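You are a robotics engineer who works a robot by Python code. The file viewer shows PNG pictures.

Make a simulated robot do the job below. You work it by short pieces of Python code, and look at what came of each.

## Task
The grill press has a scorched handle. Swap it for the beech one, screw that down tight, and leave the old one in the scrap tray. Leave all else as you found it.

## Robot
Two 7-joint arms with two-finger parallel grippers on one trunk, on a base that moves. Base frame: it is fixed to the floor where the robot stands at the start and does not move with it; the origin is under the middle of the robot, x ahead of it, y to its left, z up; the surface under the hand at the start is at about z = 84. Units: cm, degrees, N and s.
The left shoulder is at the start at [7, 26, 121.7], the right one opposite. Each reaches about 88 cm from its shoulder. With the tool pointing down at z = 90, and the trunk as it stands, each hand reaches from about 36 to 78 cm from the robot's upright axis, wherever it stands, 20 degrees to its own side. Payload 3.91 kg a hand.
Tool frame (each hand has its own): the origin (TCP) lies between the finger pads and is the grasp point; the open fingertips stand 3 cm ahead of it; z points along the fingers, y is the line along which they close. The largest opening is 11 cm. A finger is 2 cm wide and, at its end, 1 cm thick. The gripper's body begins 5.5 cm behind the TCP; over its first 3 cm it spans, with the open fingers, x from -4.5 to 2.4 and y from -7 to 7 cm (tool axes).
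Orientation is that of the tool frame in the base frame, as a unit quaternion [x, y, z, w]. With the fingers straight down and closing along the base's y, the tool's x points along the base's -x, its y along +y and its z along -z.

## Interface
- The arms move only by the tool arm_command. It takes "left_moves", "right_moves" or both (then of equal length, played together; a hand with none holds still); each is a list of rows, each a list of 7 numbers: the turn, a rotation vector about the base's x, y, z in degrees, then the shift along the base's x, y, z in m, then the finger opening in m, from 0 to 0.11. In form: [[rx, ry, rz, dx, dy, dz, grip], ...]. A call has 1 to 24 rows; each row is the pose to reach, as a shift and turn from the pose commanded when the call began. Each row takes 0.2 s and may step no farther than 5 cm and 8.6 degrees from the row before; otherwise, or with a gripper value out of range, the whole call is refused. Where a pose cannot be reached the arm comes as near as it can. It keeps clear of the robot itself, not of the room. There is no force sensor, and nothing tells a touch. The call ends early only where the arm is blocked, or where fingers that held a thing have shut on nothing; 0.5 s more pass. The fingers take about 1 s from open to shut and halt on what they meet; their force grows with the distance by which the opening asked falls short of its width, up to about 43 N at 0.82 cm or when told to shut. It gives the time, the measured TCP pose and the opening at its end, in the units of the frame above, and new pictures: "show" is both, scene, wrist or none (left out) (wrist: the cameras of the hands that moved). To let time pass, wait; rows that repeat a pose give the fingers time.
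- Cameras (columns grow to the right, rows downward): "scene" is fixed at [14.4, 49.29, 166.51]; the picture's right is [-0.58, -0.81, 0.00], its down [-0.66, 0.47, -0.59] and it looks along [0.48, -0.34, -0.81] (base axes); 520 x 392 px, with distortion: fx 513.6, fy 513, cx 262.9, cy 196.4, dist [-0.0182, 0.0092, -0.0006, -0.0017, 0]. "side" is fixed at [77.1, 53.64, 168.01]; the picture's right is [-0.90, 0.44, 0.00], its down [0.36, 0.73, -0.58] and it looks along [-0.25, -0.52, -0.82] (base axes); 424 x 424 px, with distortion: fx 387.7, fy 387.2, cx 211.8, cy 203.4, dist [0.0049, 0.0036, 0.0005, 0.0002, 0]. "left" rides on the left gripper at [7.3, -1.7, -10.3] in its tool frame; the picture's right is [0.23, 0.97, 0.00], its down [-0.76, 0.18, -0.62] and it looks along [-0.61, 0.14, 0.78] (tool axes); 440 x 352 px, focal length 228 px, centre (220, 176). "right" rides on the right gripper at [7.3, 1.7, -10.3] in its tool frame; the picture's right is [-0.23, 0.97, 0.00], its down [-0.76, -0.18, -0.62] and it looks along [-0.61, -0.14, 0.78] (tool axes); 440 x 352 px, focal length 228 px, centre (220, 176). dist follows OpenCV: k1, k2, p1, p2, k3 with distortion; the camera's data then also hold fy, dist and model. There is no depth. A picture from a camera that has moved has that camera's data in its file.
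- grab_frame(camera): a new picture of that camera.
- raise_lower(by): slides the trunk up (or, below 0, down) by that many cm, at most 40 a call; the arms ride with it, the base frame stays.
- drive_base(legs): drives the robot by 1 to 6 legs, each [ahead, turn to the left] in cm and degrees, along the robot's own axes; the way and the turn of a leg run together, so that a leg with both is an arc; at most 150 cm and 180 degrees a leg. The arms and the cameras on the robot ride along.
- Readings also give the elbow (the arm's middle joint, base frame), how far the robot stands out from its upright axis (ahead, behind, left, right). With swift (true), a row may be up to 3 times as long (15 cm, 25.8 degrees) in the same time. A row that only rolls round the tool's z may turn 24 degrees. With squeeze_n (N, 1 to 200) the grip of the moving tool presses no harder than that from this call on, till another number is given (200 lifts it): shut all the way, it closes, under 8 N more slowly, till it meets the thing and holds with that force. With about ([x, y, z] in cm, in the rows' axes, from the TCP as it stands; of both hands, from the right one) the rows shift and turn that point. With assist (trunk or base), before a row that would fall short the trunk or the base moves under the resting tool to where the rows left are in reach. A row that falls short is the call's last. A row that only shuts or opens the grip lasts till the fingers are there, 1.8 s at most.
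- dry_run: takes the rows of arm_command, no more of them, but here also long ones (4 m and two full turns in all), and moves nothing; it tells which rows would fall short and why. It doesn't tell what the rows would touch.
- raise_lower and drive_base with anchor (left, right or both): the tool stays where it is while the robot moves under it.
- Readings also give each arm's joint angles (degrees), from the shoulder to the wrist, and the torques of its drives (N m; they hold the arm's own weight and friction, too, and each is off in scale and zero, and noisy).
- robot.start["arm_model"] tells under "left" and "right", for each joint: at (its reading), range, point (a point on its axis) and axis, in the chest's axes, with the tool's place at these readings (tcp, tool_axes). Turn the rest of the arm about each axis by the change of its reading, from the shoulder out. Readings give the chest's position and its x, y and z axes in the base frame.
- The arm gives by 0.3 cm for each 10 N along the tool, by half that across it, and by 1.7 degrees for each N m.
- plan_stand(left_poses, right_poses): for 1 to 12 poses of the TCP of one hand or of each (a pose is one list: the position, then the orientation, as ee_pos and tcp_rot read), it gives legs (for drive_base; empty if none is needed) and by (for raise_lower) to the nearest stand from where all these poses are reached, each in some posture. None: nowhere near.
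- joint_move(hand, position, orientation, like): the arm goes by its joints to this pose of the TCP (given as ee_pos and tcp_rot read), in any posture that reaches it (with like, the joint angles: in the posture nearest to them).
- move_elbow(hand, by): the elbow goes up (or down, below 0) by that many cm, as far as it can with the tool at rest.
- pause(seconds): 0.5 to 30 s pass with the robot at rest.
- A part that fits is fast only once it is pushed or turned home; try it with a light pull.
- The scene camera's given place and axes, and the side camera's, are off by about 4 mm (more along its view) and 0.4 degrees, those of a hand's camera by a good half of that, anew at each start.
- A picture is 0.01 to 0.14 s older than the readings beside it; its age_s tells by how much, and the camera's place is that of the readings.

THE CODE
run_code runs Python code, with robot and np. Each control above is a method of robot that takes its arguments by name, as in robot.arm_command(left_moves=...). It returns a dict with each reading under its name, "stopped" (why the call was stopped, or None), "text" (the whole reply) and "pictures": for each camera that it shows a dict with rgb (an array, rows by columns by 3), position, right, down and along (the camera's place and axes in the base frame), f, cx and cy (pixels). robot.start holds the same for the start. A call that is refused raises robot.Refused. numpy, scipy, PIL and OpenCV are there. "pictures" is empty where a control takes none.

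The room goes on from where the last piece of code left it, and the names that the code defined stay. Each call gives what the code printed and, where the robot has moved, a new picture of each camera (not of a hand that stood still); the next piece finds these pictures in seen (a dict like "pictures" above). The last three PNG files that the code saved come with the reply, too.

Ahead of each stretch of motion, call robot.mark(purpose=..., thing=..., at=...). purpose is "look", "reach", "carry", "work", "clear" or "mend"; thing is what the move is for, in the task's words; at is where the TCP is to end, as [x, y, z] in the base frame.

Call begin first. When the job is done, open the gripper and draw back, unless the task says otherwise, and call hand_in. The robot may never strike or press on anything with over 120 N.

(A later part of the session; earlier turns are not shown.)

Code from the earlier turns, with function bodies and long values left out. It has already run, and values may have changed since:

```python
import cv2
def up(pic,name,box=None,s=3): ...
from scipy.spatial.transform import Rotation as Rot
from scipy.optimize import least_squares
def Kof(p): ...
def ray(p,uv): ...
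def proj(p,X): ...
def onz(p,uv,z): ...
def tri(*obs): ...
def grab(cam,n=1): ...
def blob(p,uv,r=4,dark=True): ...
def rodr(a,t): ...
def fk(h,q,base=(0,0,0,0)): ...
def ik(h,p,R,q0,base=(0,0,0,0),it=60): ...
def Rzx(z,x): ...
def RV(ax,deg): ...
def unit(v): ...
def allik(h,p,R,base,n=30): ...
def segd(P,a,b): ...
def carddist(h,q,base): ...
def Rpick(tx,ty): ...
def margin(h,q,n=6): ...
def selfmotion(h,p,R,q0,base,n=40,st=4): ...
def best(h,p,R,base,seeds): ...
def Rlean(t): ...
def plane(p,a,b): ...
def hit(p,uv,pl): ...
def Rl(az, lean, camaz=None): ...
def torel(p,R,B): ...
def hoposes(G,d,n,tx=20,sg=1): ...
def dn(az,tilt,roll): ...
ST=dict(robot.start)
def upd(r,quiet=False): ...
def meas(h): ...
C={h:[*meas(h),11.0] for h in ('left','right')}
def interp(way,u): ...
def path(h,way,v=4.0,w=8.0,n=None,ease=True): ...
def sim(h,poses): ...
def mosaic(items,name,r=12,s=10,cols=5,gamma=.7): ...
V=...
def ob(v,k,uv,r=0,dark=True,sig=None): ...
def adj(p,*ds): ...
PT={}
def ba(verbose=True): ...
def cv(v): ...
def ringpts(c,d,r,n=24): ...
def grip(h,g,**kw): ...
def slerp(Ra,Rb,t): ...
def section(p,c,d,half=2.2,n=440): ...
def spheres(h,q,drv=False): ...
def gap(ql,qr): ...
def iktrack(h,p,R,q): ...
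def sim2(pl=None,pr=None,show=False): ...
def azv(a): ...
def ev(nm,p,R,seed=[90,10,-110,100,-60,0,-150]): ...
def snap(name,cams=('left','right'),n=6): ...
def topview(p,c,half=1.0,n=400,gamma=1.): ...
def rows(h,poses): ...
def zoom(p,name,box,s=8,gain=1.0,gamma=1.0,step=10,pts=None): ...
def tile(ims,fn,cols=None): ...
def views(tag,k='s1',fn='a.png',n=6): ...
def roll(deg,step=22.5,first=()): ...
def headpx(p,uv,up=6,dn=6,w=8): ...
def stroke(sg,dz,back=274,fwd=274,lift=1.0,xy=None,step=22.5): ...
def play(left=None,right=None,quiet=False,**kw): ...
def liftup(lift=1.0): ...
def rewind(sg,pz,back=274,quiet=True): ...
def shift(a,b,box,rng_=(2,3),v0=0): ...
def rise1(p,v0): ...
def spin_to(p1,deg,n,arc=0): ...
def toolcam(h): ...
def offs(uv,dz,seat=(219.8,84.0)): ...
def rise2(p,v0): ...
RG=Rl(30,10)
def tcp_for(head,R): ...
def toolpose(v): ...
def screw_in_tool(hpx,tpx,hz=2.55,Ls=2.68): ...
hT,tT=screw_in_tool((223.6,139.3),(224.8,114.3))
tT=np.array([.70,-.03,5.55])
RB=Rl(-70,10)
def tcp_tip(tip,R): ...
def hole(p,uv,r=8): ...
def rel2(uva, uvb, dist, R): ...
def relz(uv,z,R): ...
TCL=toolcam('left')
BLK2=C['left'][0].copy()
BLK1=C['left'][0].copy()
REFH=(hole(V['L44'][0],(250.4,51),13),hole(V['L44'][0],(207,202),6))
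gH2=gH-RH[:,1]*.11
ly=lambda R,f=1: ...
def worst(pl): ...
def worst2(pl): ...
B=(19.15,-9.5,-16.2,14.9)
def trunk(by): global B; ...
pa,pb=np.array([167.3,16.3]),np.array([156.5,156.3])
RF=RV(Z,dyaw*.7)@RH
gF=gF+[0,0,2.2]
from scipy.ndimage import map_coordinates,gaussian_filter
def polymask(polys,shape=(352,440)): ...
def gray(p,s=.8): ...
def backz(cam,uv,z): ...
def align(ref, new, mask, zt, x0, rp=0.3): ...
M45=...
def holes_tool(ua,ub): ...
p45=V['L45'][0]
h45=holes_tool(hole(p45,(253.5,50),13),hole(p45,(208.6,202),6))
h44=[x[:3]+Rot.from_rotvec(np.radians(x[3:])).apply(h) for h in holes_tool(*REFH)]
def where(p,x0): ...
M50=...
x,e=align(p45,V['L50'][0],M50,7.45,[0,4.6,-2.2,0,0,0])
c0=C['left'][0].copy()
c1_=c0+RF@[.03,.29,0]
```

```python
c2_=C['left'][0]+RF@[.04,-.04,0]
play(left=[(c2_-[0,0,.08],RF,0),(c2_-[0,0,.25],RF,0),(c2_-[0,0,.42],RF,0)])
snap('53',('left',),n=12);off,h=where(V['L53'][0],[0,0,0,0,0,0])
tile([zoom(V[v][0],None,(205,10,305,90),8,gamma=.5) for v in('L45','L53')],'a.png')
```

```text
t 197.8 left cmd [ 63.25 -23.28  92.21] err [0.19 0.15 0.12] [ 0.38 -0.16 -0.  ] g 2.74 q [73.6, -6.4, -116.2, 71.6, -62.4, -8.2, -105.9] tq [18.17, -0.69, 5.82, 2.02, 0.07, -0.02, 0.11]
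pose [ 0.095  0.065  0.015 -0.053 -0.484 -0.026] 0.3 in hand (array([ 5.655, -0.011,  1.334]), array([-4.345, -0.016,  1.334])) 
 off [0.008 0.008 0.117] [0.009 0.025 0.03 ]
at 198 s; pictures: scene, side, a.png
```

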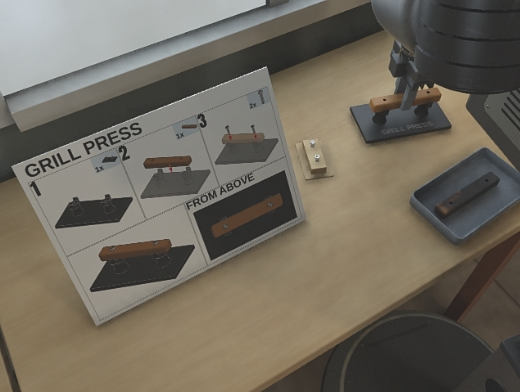

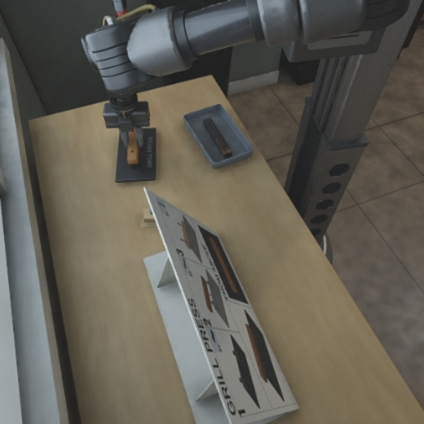

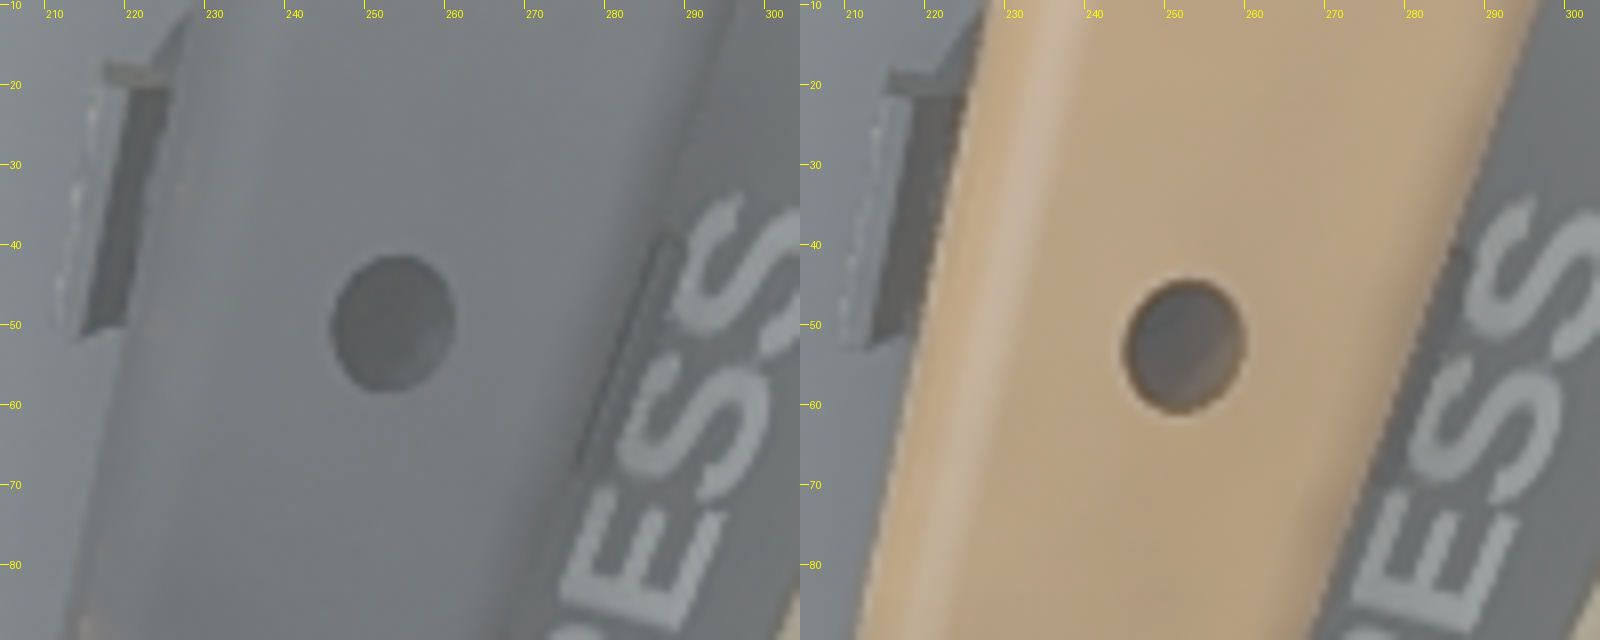

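```python
robot.mark(purpose='clear',thing='beech handle',at=(c2_+[0,0,4]).tolist())
grip('left',4.2)
snap('54',('left',),n=10);off,h=where(V['L54'][0],[0,0,0,0,0,0]);assert np.abs(off[:2]).max()<.08
c3=C['left'][0].copy()
k1=BLK1+[.03,-.1,-.15]
pl=path('left',[(c3+[0,0,3.3],RF,4.2,1.5),([65.5,-11,95.5],slerp(RF,RB,.55),3),(k1+[0,-.5,2.9],RB,2.4,3),(k1+[0,0,1.6],RB,2.4,1.2)]);sim2(pl)
robot.mark(purpose='reach',thing='screw',at=k1.tolist())
play(left=pl);print(carddist('left',ST['left_joint angles'],B))
snap('55',('left',))
tile([zoom(V['L43'][0],None,(195,95,255,155),12,gamma=.8,pts=proj(TCL,hT)),zoom(V['L55'][0],None,(195,95,255,155),12,gamma=.8,pts=proj(TCL,hT+RB.T@[0,0,-1.6]))],'a.png')
```

```text
t 198.3 left cmd [ 63.25 -23.28  92.21] err [ 0.16  0.12 -0.06] [ 0.03  0.16 -0.1 ] g 4.23 q [73.3, -6.2, -116.3, 71.4, -61.9, -8.1, -106.3] tq [20.79, -1.54, 7.08, 1.96, -0.04, -0.06, 0.04]
pose [ 0.084 -0.018  0.293 -0.561 -0.025 -0.004] 0.54 in hand (array([5.663, 0.008, 1.058]), array([-4.337,  0.021,  1.058])) 
 off [ 0.016 -0.045  0.073] [ 0.016 -0.013  0.067]
11 rows; err 0.01 marginL 18 marginR -0 card 10.9 gap 14.1 [  77.   17. -125.   92.  -61.   -9.  -68.] [ 127.   26. -146.  125.  -42.    8. -172.]
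every row is in reach
t 201.3 left cmd [66.73 -1.84 91.56] err [ 0.2   0.17 -0.04] [ 0.1   0.18 -0.37] g 2.33 q [71.7, 20.2, -113.4, 89.4, -69.9, -14.0, -73.3] tq [19.87, 1.31, 6.39, 2.41, -0.44, -0.03, 0.06]
9.623261500937181
at 201 s; pictures: scene, left, side, a.png
```

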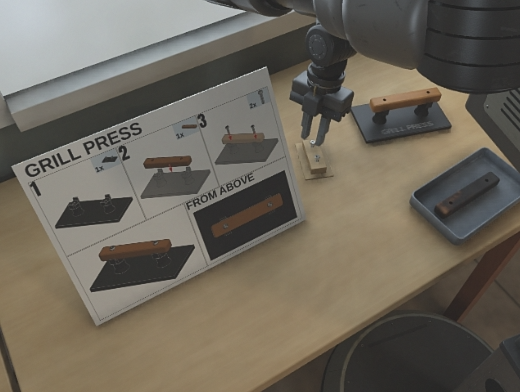

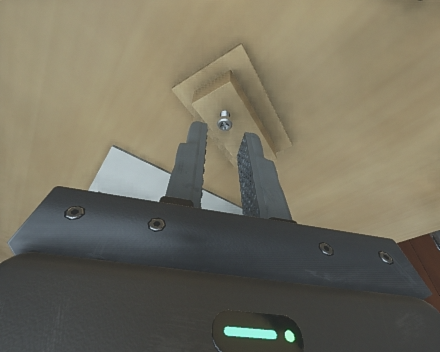

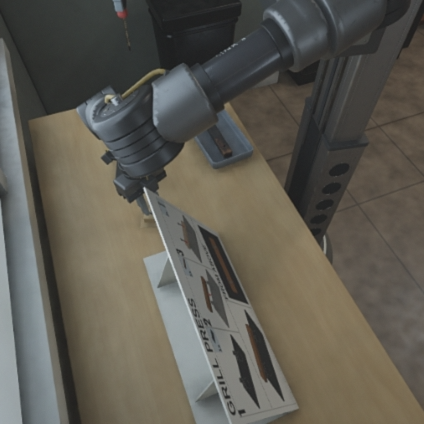

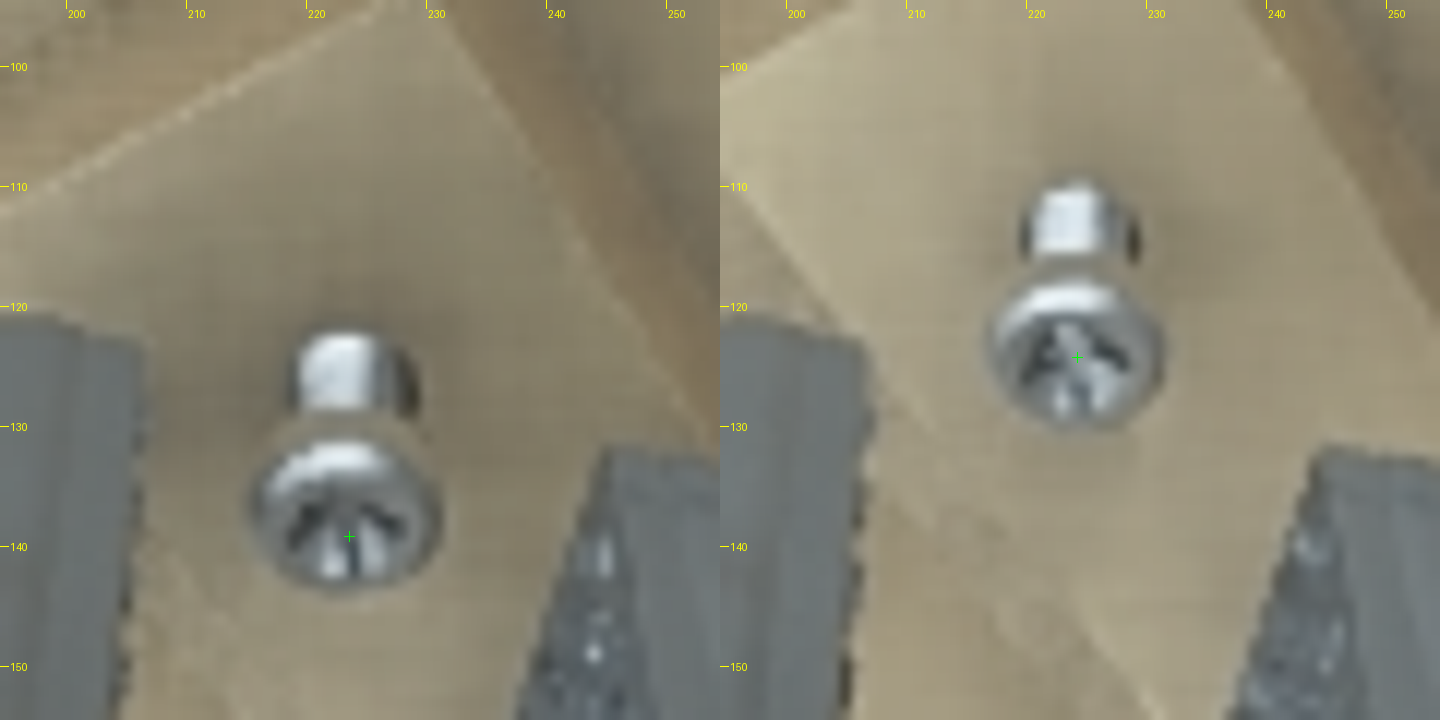

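```python
k1=k1-[0,0,.05]
play(left=path('left',[(k1,RB,1.9)],v=.9)+[(k1,RB,0)],squeeze_n=12)
snap('56',('left',));assert .85<ST['left_grip_width']<1.15
i2=np.array([61.21,-28.44,97.45])
pl=path('left',[(k1+[0,0,2.3],RB,0,.9),([66,-8,97],slerp(RB,RG,.3),0),([62.5,-24,98.6],slerp(RB,RG,.92),0),(i2+[0,0,.6],RG,0,2.5),(i2,RG,0,.8)]);sim2(pl)
print(np.array([p+R@tT for p,R,g in pl]).round(1)[::2])
robot.mark(purpose='carry',thing='screw',at=(i2-[0,0,2.8]).tolist())
play(left=pl)
snap('57',('left','right'));S57=grab('scene',10);l=cv('L57');O2=np.r_[PT['s2'][:2],91.1]
tile([zoom(V['L57'][0],None,(195,85,265,155),12,gamma=.8,pts=[proj(l,O2),*proj(TCL,[tT,hT])]),zoom(S57,None,(400,60,450,110),14,gamma=.7)],'a.png')
```

```text
t 203.3 left cmd [66.73 -1.84 89.91] err [ 0.2   0.16 -0.13] [0.05 0.04 0.2 ] g 0.98 q [70.0, 19.5, -113.9, 86.4, -68.3, -14.4, -74.9] tq [19.94, 1.38, 6.62, 3.28, -0.52, -0.01, 0.15]
18 rows; err 0.01 marginL 16 marginR -0 card 9.6 gap 11.6 [  73.   -7. -103.   69.  -68.   -3.   32.] [ 127.   26. -147.  125.  -42.    8. -172.]
every row is in reach
[[ 66.7  -1.6  84.8]
 [ 66.7  -1.6  86.5]
 [ 66.2  -4.6  89. ]
 [ 65.8  -7.9  91.4]
 [ 64.8 -12.   91.8]
 [ 63.9 -16.2  92.2]
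 [ 63.  -20.3  92.6]
 [ 62.1 -24.5  93. ]
 [ 61.  -28.6  92.3]]
t 207.4 left cmd [ 61.21 -28.44  97.45] err [ 0.28  0.28 -0.06] [-0.23  0.16 -0.19] g 0.98 q [71.4, -6.8, -99.7, 67.2, -70.8, -5.3, 29.0] tq [20.96, -2.04, 7.31, 3.01, 0.05, 0.09, 0.12]
at 207 s; pictures: scene, left, side, a.png
```

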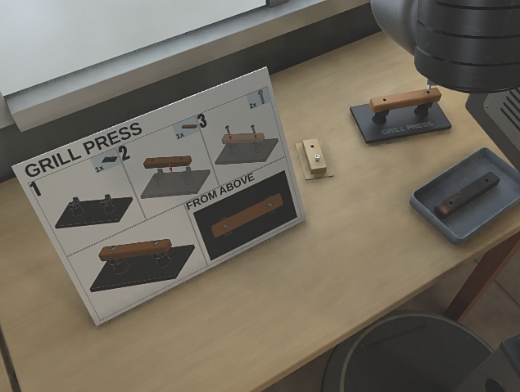

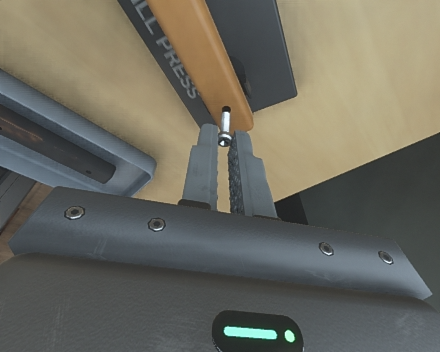

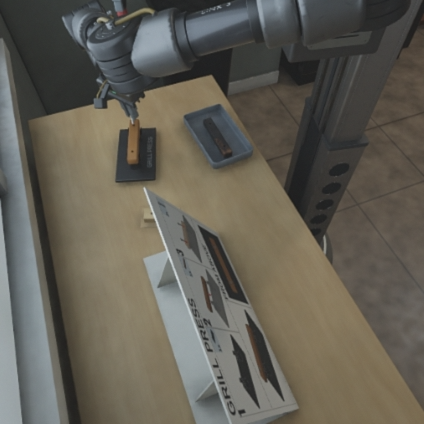

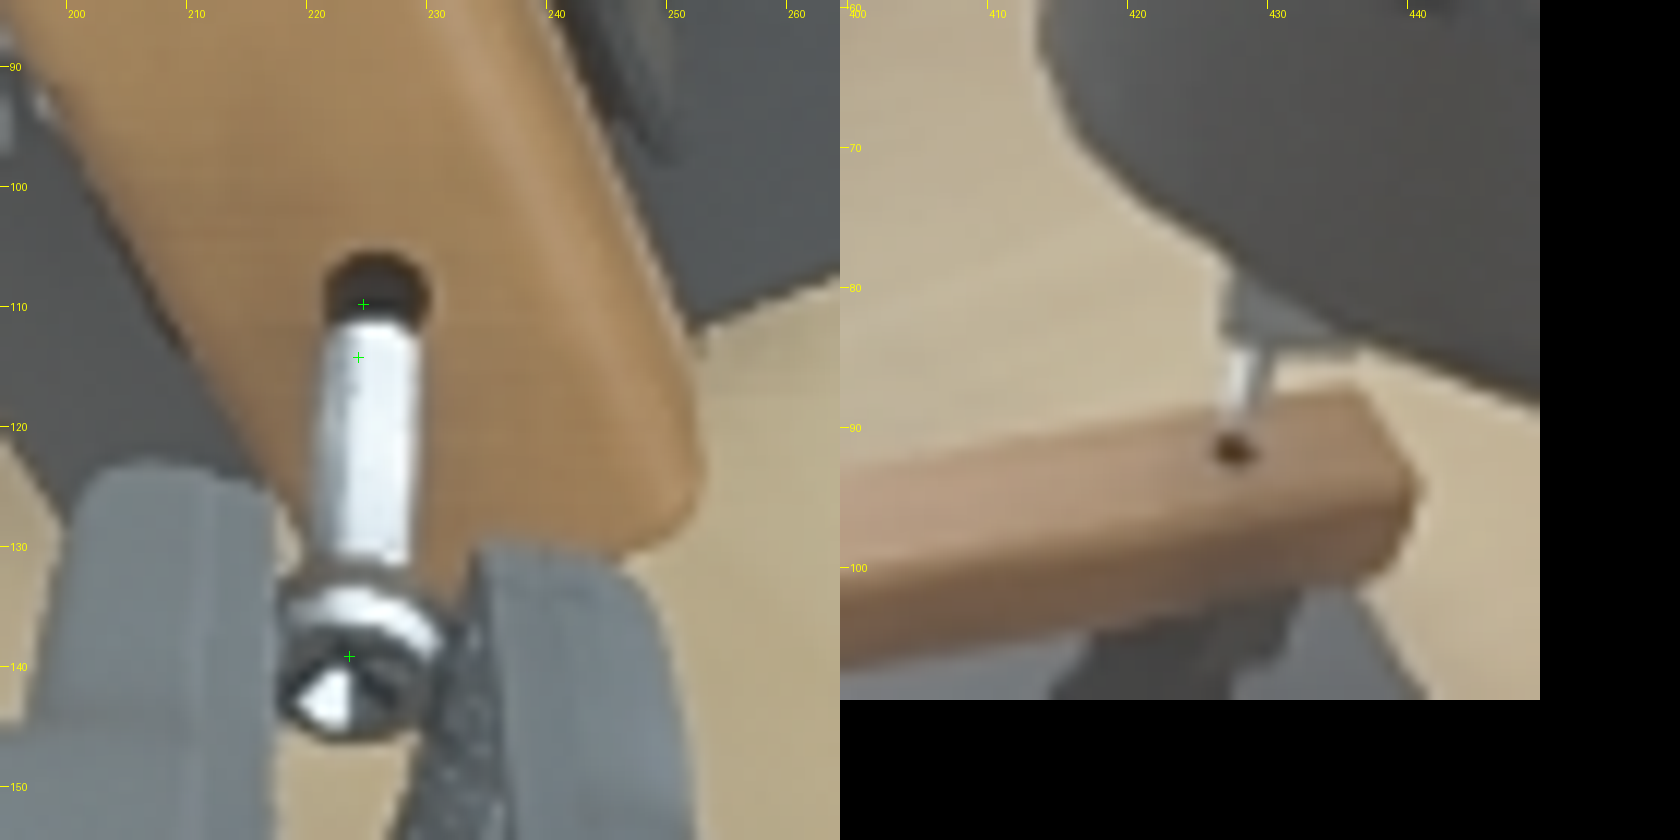

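```python
t3=onz(TCL,(225.4,114.6),5.55);Rm=slerp(meas('left')[1],RG,.5)
e=relz((225.9,109.3),91.1-97.40,Rm)-Rm@t3;print(e)
j2=i2+e*[.8,.8,1]
play(left=path('left',[(j2+[0,0,.3],RG,0,.3),(j2-[0,0,.4],RG,0,.25)]))
snap('58',('left',));S58=grab('scene',10)
tile([zoom(V['L58'][0],None,(195,85,265,155),12,gamma=.8,pts=proj(TCL,[t3,hT])),zoom(S58,None,(400,60,450,110),14,gamma=.7)],'a.png')
print(shift(S57,S58,(366,92,392,114),(2,2)))
```

```text
[ 0.008 -0.024 -0.715]
t 209.0 left cmd [ 61.22 -28.46  96.34] err [ 0.18  0.2  -0.03] [-0.23  0.15 -0.22] g 0.98 q [70.4, -7.2, -100.4, 65.7, -69.8, -5.5, 27.8] tq [20.87, -2.73, 6.76, 2.53, 0.06, 0.23, 0.07]
[0. 0.]
at 209 s; pictures: scene, left, side, a.png
```

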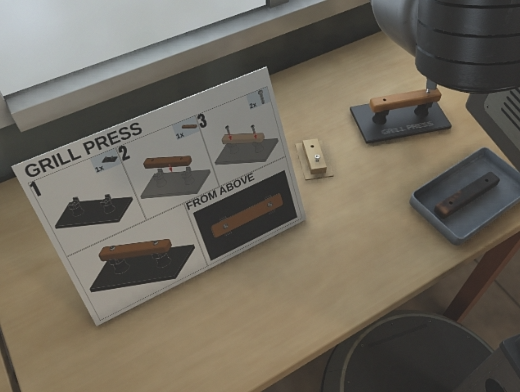

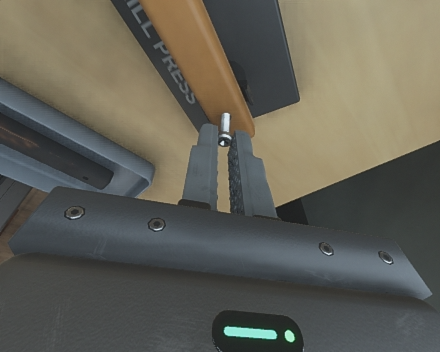

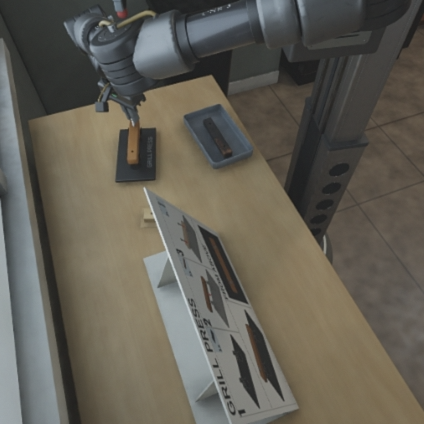

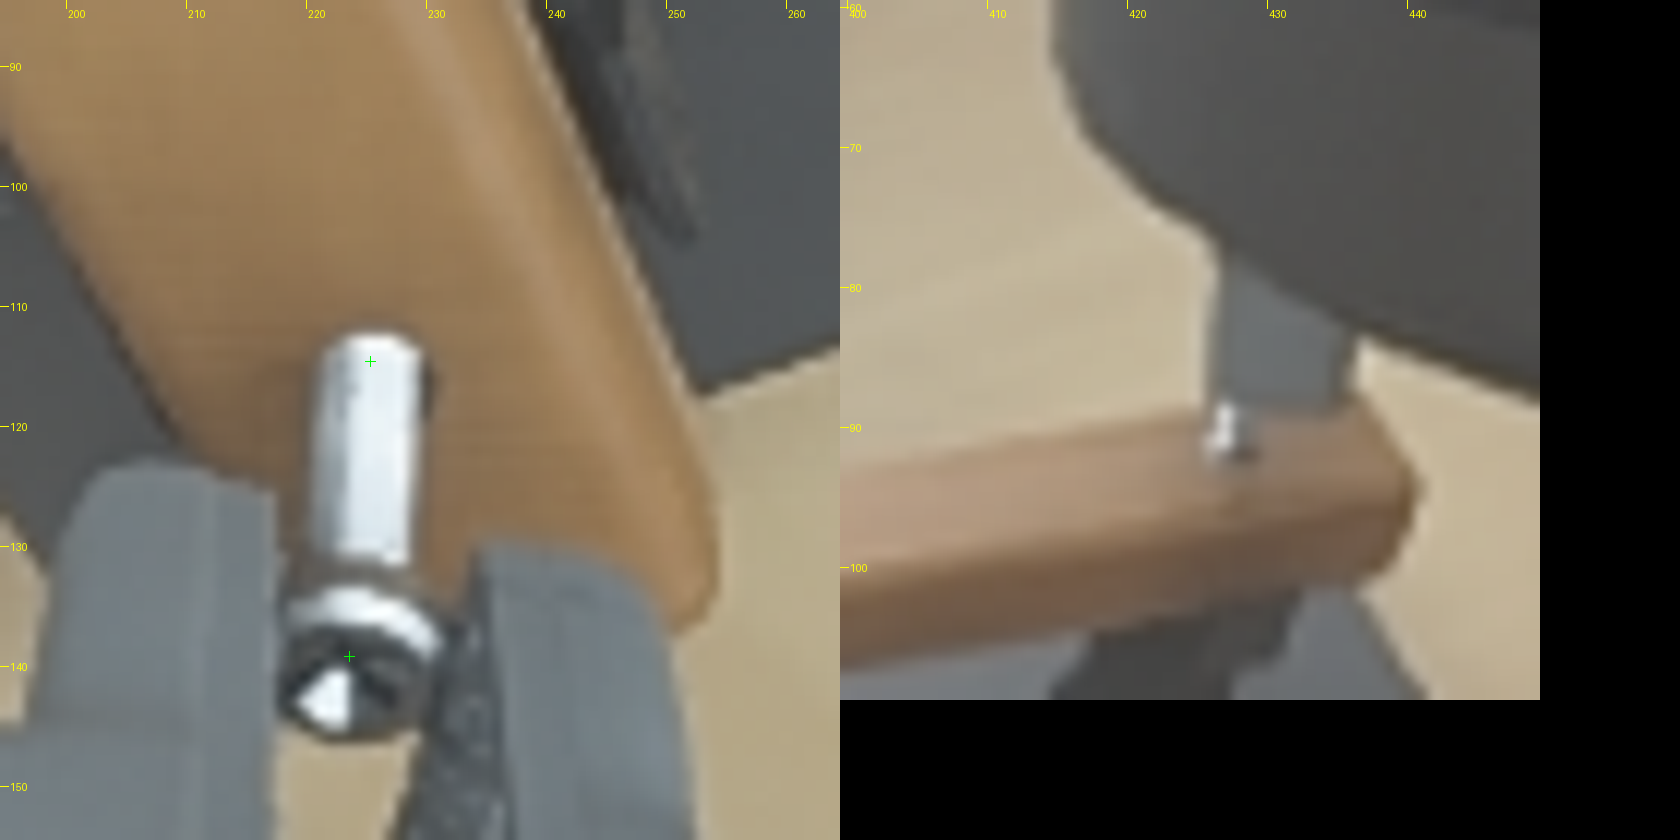

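```python
j2b=j2+RG[:,1]*.09-azv(30)*.05
play(left=path('left',[(j2*.4+j2b*.6-[0,0,.7],RG,0,.3),(np.r_[j2b[:2],94.66],RG,0,.35)]))
snap('59',('left',));S59=grab('scene',10)
tile([zoom(V[v][0],None,(195,100,265,170),11,gamma=.8,pts=proj(TCL,[t3,hT])) for v in ('L38','L59')],'a.png')
print(shift(S57,S59,(366,92,392,114),(2,2)))
```

```text
t 210.5 left cmd [ 61.22 -28.56  94.66] err [0.17 0.28 0.06] [-0.12  0.17 -0.22] g 0.98 q [69.0, -7.9, -101.6, 62.9, -68.2, -5.5, 25.8] tq [21.17, -2.71, 6.67, 2.69, 0.07, 0.07, 0.16]
[-0.1  0. ]
at 211 s; pictures: scene, left, side, a.png
```

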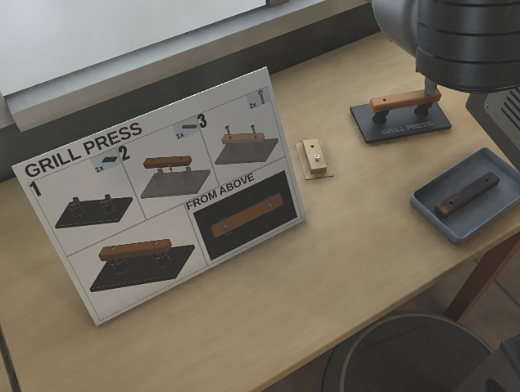

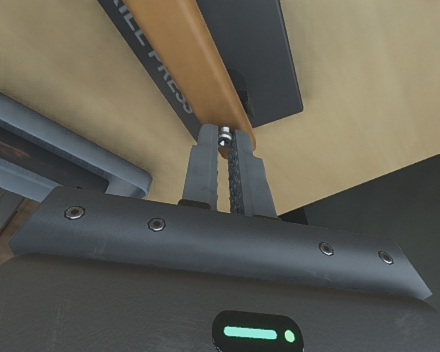

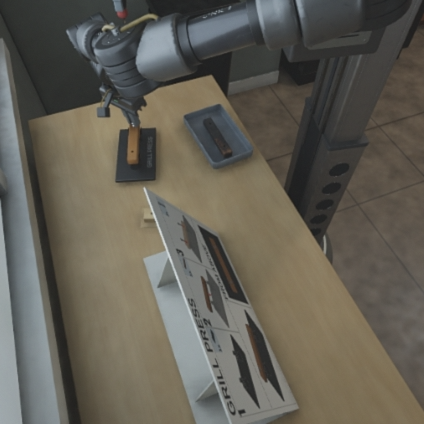

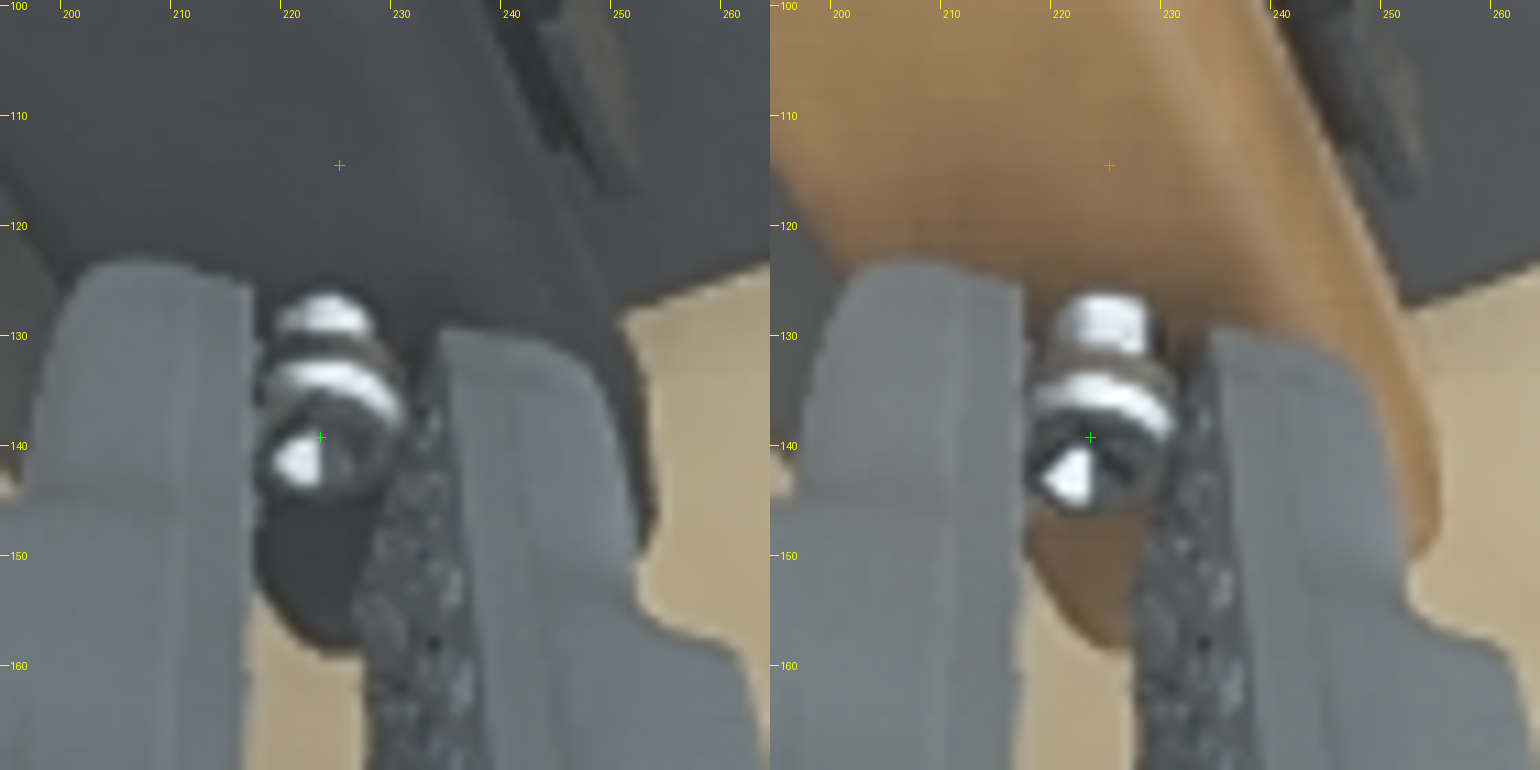

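```python
robot.mark(purpose='clear',thing='screw',at=(C['left'][0]+[0,0,2.5]).tolist())
grip('left',2.4);INS2=C['left'][0].copy()
snap('60',('left',))
tile([zoom(V[v][0],None,(205,115,245,155),18,gamma=.8,pts=proj(TCL,[t3,hT])) for v in ('L38','L60')],'a.png')
```

```text
t 211.1 left cmd [ 61.22 -28.56  94.66] err [0.18 0.25 0.04] [-0.12  0.17 -0.22] g 2.38 q [69.0, -8.0, -101.6, 62.7, -68.1, -5.4, 25.7] tq [20.57, -2.42, 7.12, 2.81, -0.05, 0.13, 0.1]
at 211 s; pictures: scene, left, side, a.png
```

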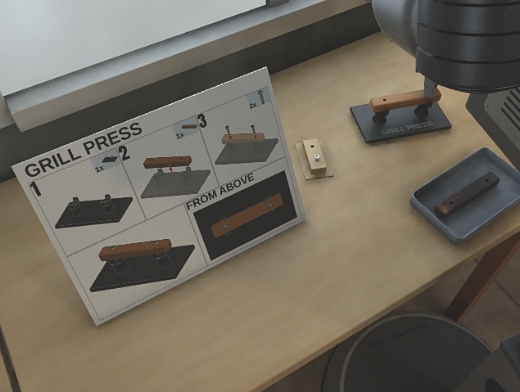

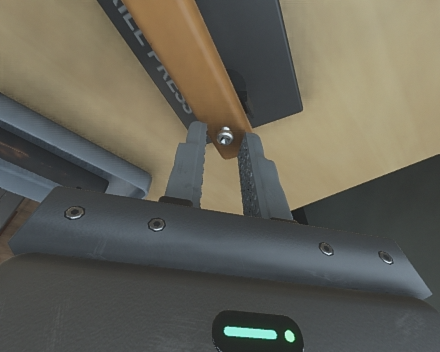

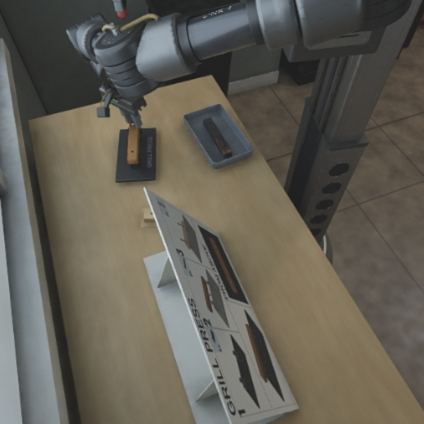

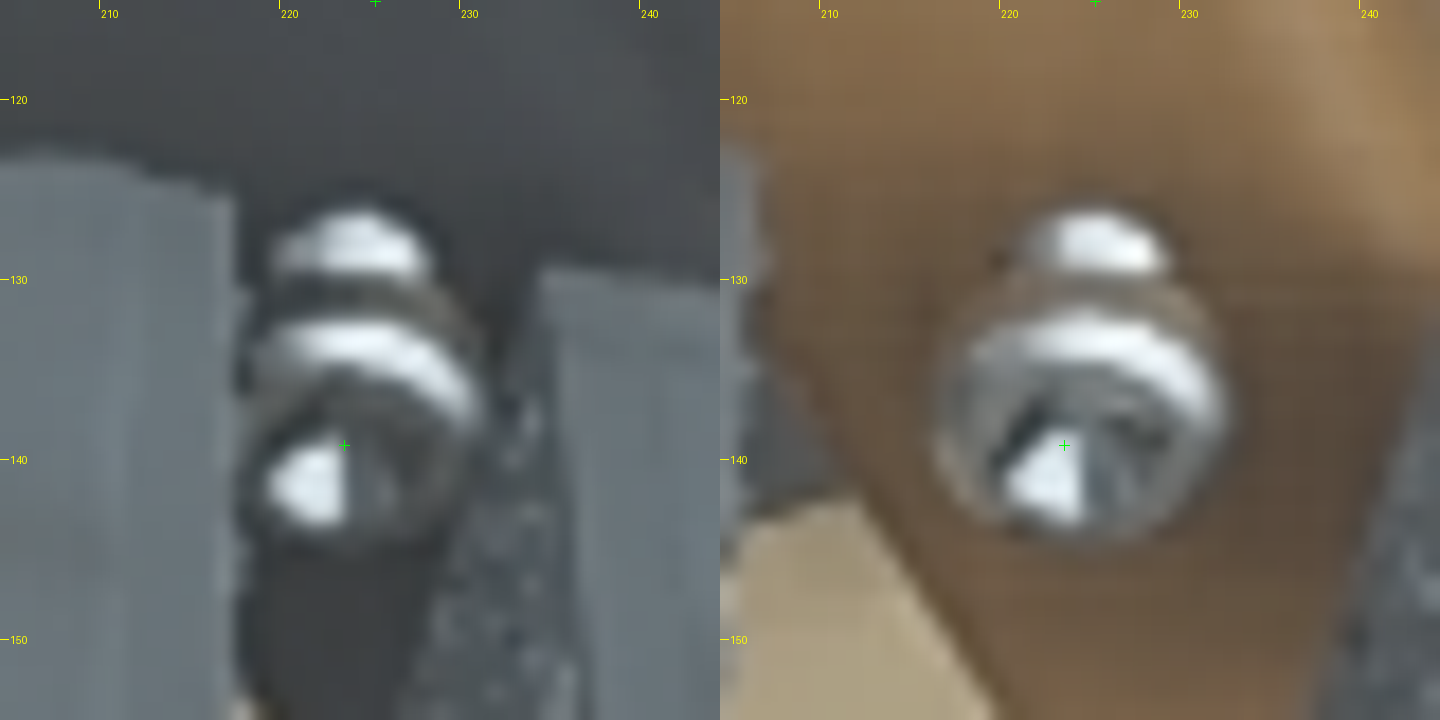

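```python
k2=BLK2+[-.02,-.1,-.1]
pl=path('left',[(INS2+[0,0,2.2],RG,2.4,1.2),([63,-11,96.5],slerp(RG,RB,.6),2.4),(k2+[0,-.5,2.9],RB,2.4,3),(k2+[0,0,1.6],RB,2.4,1.2)]);sim2(pl)
robot.mark(purpose='reach',thing='screw',at=k2.tolist())
play(left=pl);print(carddist('left',ST['left_joint angles'],B))
snap('61',('left',))
tile([zoom(V['L55'][0],None,(195,95,255,155),12,gamma=.8,pts=proj(TCL,hT+RB.T@[0,0,-1.6])),zoom(V['L61'][0],None,(195,95,255,155),12,gamma=.8,pts=proj(TCL,hT+RB.T@[0,0,-1.6]))],'a.png')
```

```text
17 rows; err 0.01 marginL 15 marginR -0 card 10.0 gap 11.9 [  76.   19. -125.  100.  -62.  -15.  -63.] [ 127.   26. -147.  125.  -42.    8. -172.]
every row is in reach
t 214.9 left cmd [63.08 -0.23 91.52] err [-0.04  0.19  0.06] [-0.15  0.19 -0.04] g 2.38 q [77.3, 19.0, -126.6, 99.9, -60.5, -13.8, -62.9] tq [19.66, 1.62, 5.64, 3.22, -0.43, 0.0, 0.13]
10.02747142408381
at 215 s; pictures: scene, left, side, a.png
```

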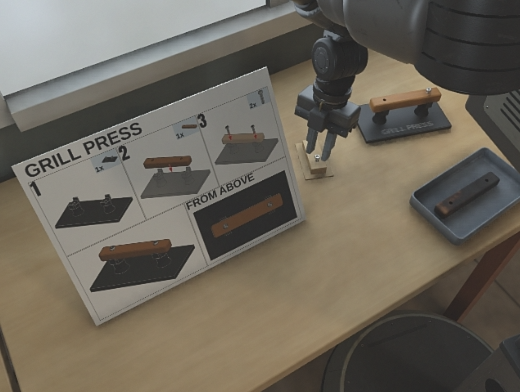

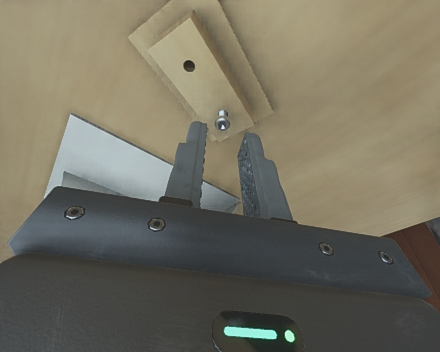

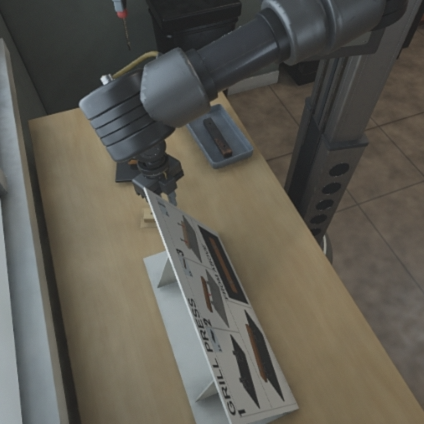

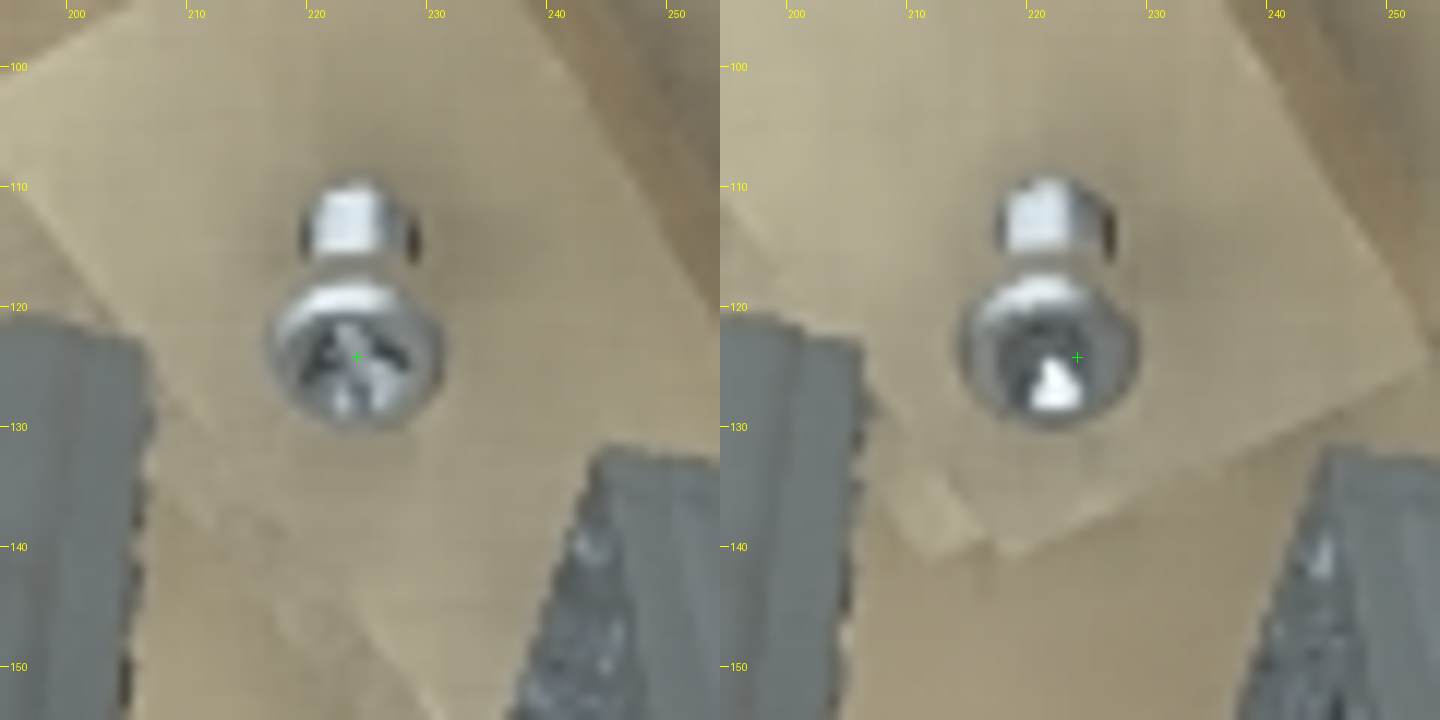

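```python
k2=k2-[0,0,.05]-RB[:,1]*.08
play(left=path('left',[(k2,RB,1.9)],v=.9)+[(k2,RB,0)])
snap('62',('left',));assert .85<ST['left_grip_width']<1.15
i1=np.r_[np.array([61.22,-28.5])+(PT['s1']-PT['s2'])[:2],97.45]
pl=path('left',[(k2+[0,0,2.3],RB,0,.9),([64,-8,97.5],slerp(RB,RG,.45),0),(i1+[0,.5,.8],RG,0,2.5),(i1,RG,0,.8)]);sim2(pl)
print(np.array([p+R@tT for p,R,g in pl]).round(1)[::2])
robot.mark(purpose='carry',thing='screw',at=(i1-[0,0,2.8]).tolist())
play(left=pl)
snap('63',('left',));S63=grab('scene',10);l=cv('L63');O1=np.r_[PT['s1'][:2],91.1]
tile([zoom(V['L63'][0],None,(195,85,265,155),12,gamma=.8,pts=[proj(l,O1),*proj(TCL,[tT,hT])]),zoom(S63,None,(360,70,410,120),14,gamma=.7)],'a.png')
```

```text
t 216.7 left cmd [63.15 -0.21 89.87] err [ 0.11  0.24 -0.04] [-0.14  0.19  0.05] g 1.02 q [74.5, 19.1, -125.4, 96.4, -60.4, -14.7, -65.7] tq [19.15, 1.53, 5.78, 3.03, -0.44, -0.08, 0.11]
18 rows; err 0.01 marginL 21 marginR -0 card 9.3 gap 21.4 [  81.    5. -116.   85.  -56.    2.   36.] [ 127.   26. -147.  125.  -42.    8. -172.]
every row is in reach
[[ 63.1   0.1  84.7]
 [ 63.1   0.1  86.4]
 [ 63.3  -2.4  88.2]
 [ 63.5  -5.1  90. ]
 [ 63.8  -7.8  91.9]
 [ 64.  -10.8  92.1]
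 [ 64.2 -13.9  92.3]
 [ 64.5 -16.9  92.5]
 [ 64.7 -19.1  92.2]]
t 220.8 left cmd [ 64.95 -19.22  97.45] err [0.16 0.15 0.03] [ 0.02  0.09 -0.23] g 1.02 q [72.7, 7.8, -100.3, 81.0, -70.0, -6.1, 27.8] tq [21.76, -0.78, 7.7, 2.54, 0.04, 0.13, 0.03]
at 221 s; pictures: scene, left, side, a.png
```

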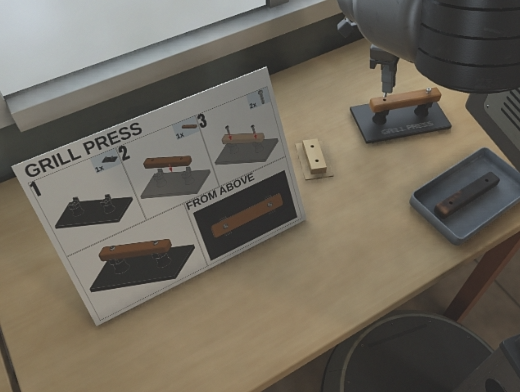

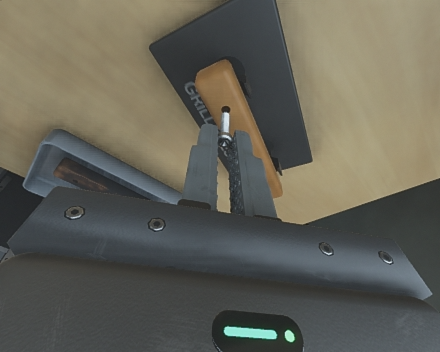

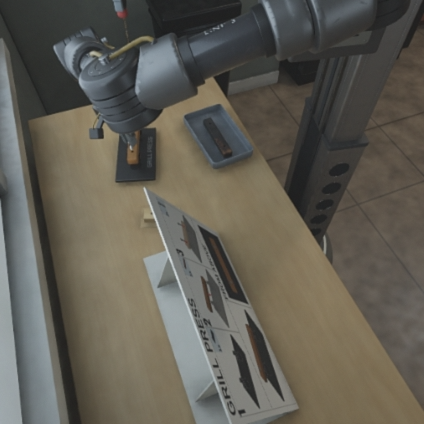

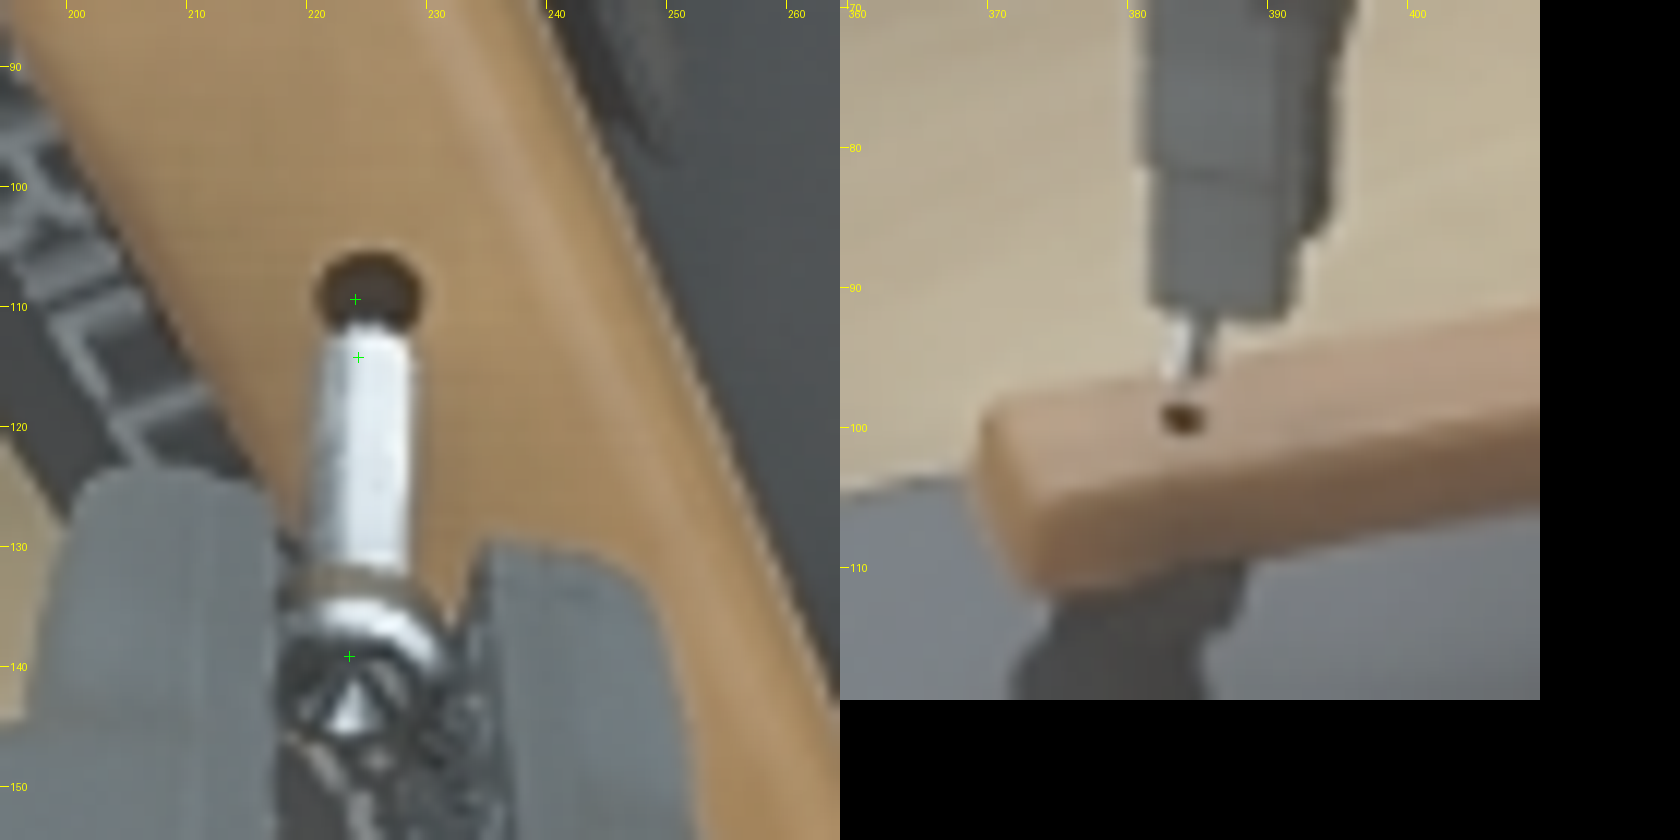

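```python
j1=i1-azv(30)*.05+[0,0,-.74]
play(left=path('left',[(j1+[0,0,.3],RG,0,.3),(j1-[0,0,.45],RG,0,.25)]))
snap('64',('left',));hs=shift(V['L63'][0],V['L64'][0],(219,130,232,146),(2,2));ez=(meas('left')[0]-C['left'][0])[2];print(hs,ez)
ok=abs(hs).max()<.5 and ez<.17
if ok:
    j1b=j1+RG[:,1]*.06
    play(left=path('left',[(np.r_[j1b[:2],94.66],RG,0,.35)]))
snap('65',('left',))
tile([zoom(V[v][0],None,(200,100,250,155),11,gamma=.8,pts=proj(TCL,[t3,hT])) for v in ('L64','L65','L30')],'a.png')
```

```text
t 222.2 left cmd [ 64.9  -19.25  96.26] err [0.15 0.24 0.05] [ 0.12  0.12 -0.35] g 1.02 q [71.6, 7.5, -100.9, 79.5, -68.9, -6.6, 26.5] tq [20.97, -0.87, 7.41, 2.67, 0.05, 0.02, 0.06]
[0. 0.] 0.04999999999999716
t 223.7 left cmd [ 64.93 -19.3   94.66] err [ 0.15  0.18 -0.11] [ 0.01  0.09 -0.34] g 1.02 q [70.1, 6.7, -101.8, 76.6, -67.3, -6.9, 24.5] tq [21.49, -0.88, 7.31, 2.91, -0.03, 0.22, 0.09]
at 224 s; pictures: scene, left, side, a.png
```

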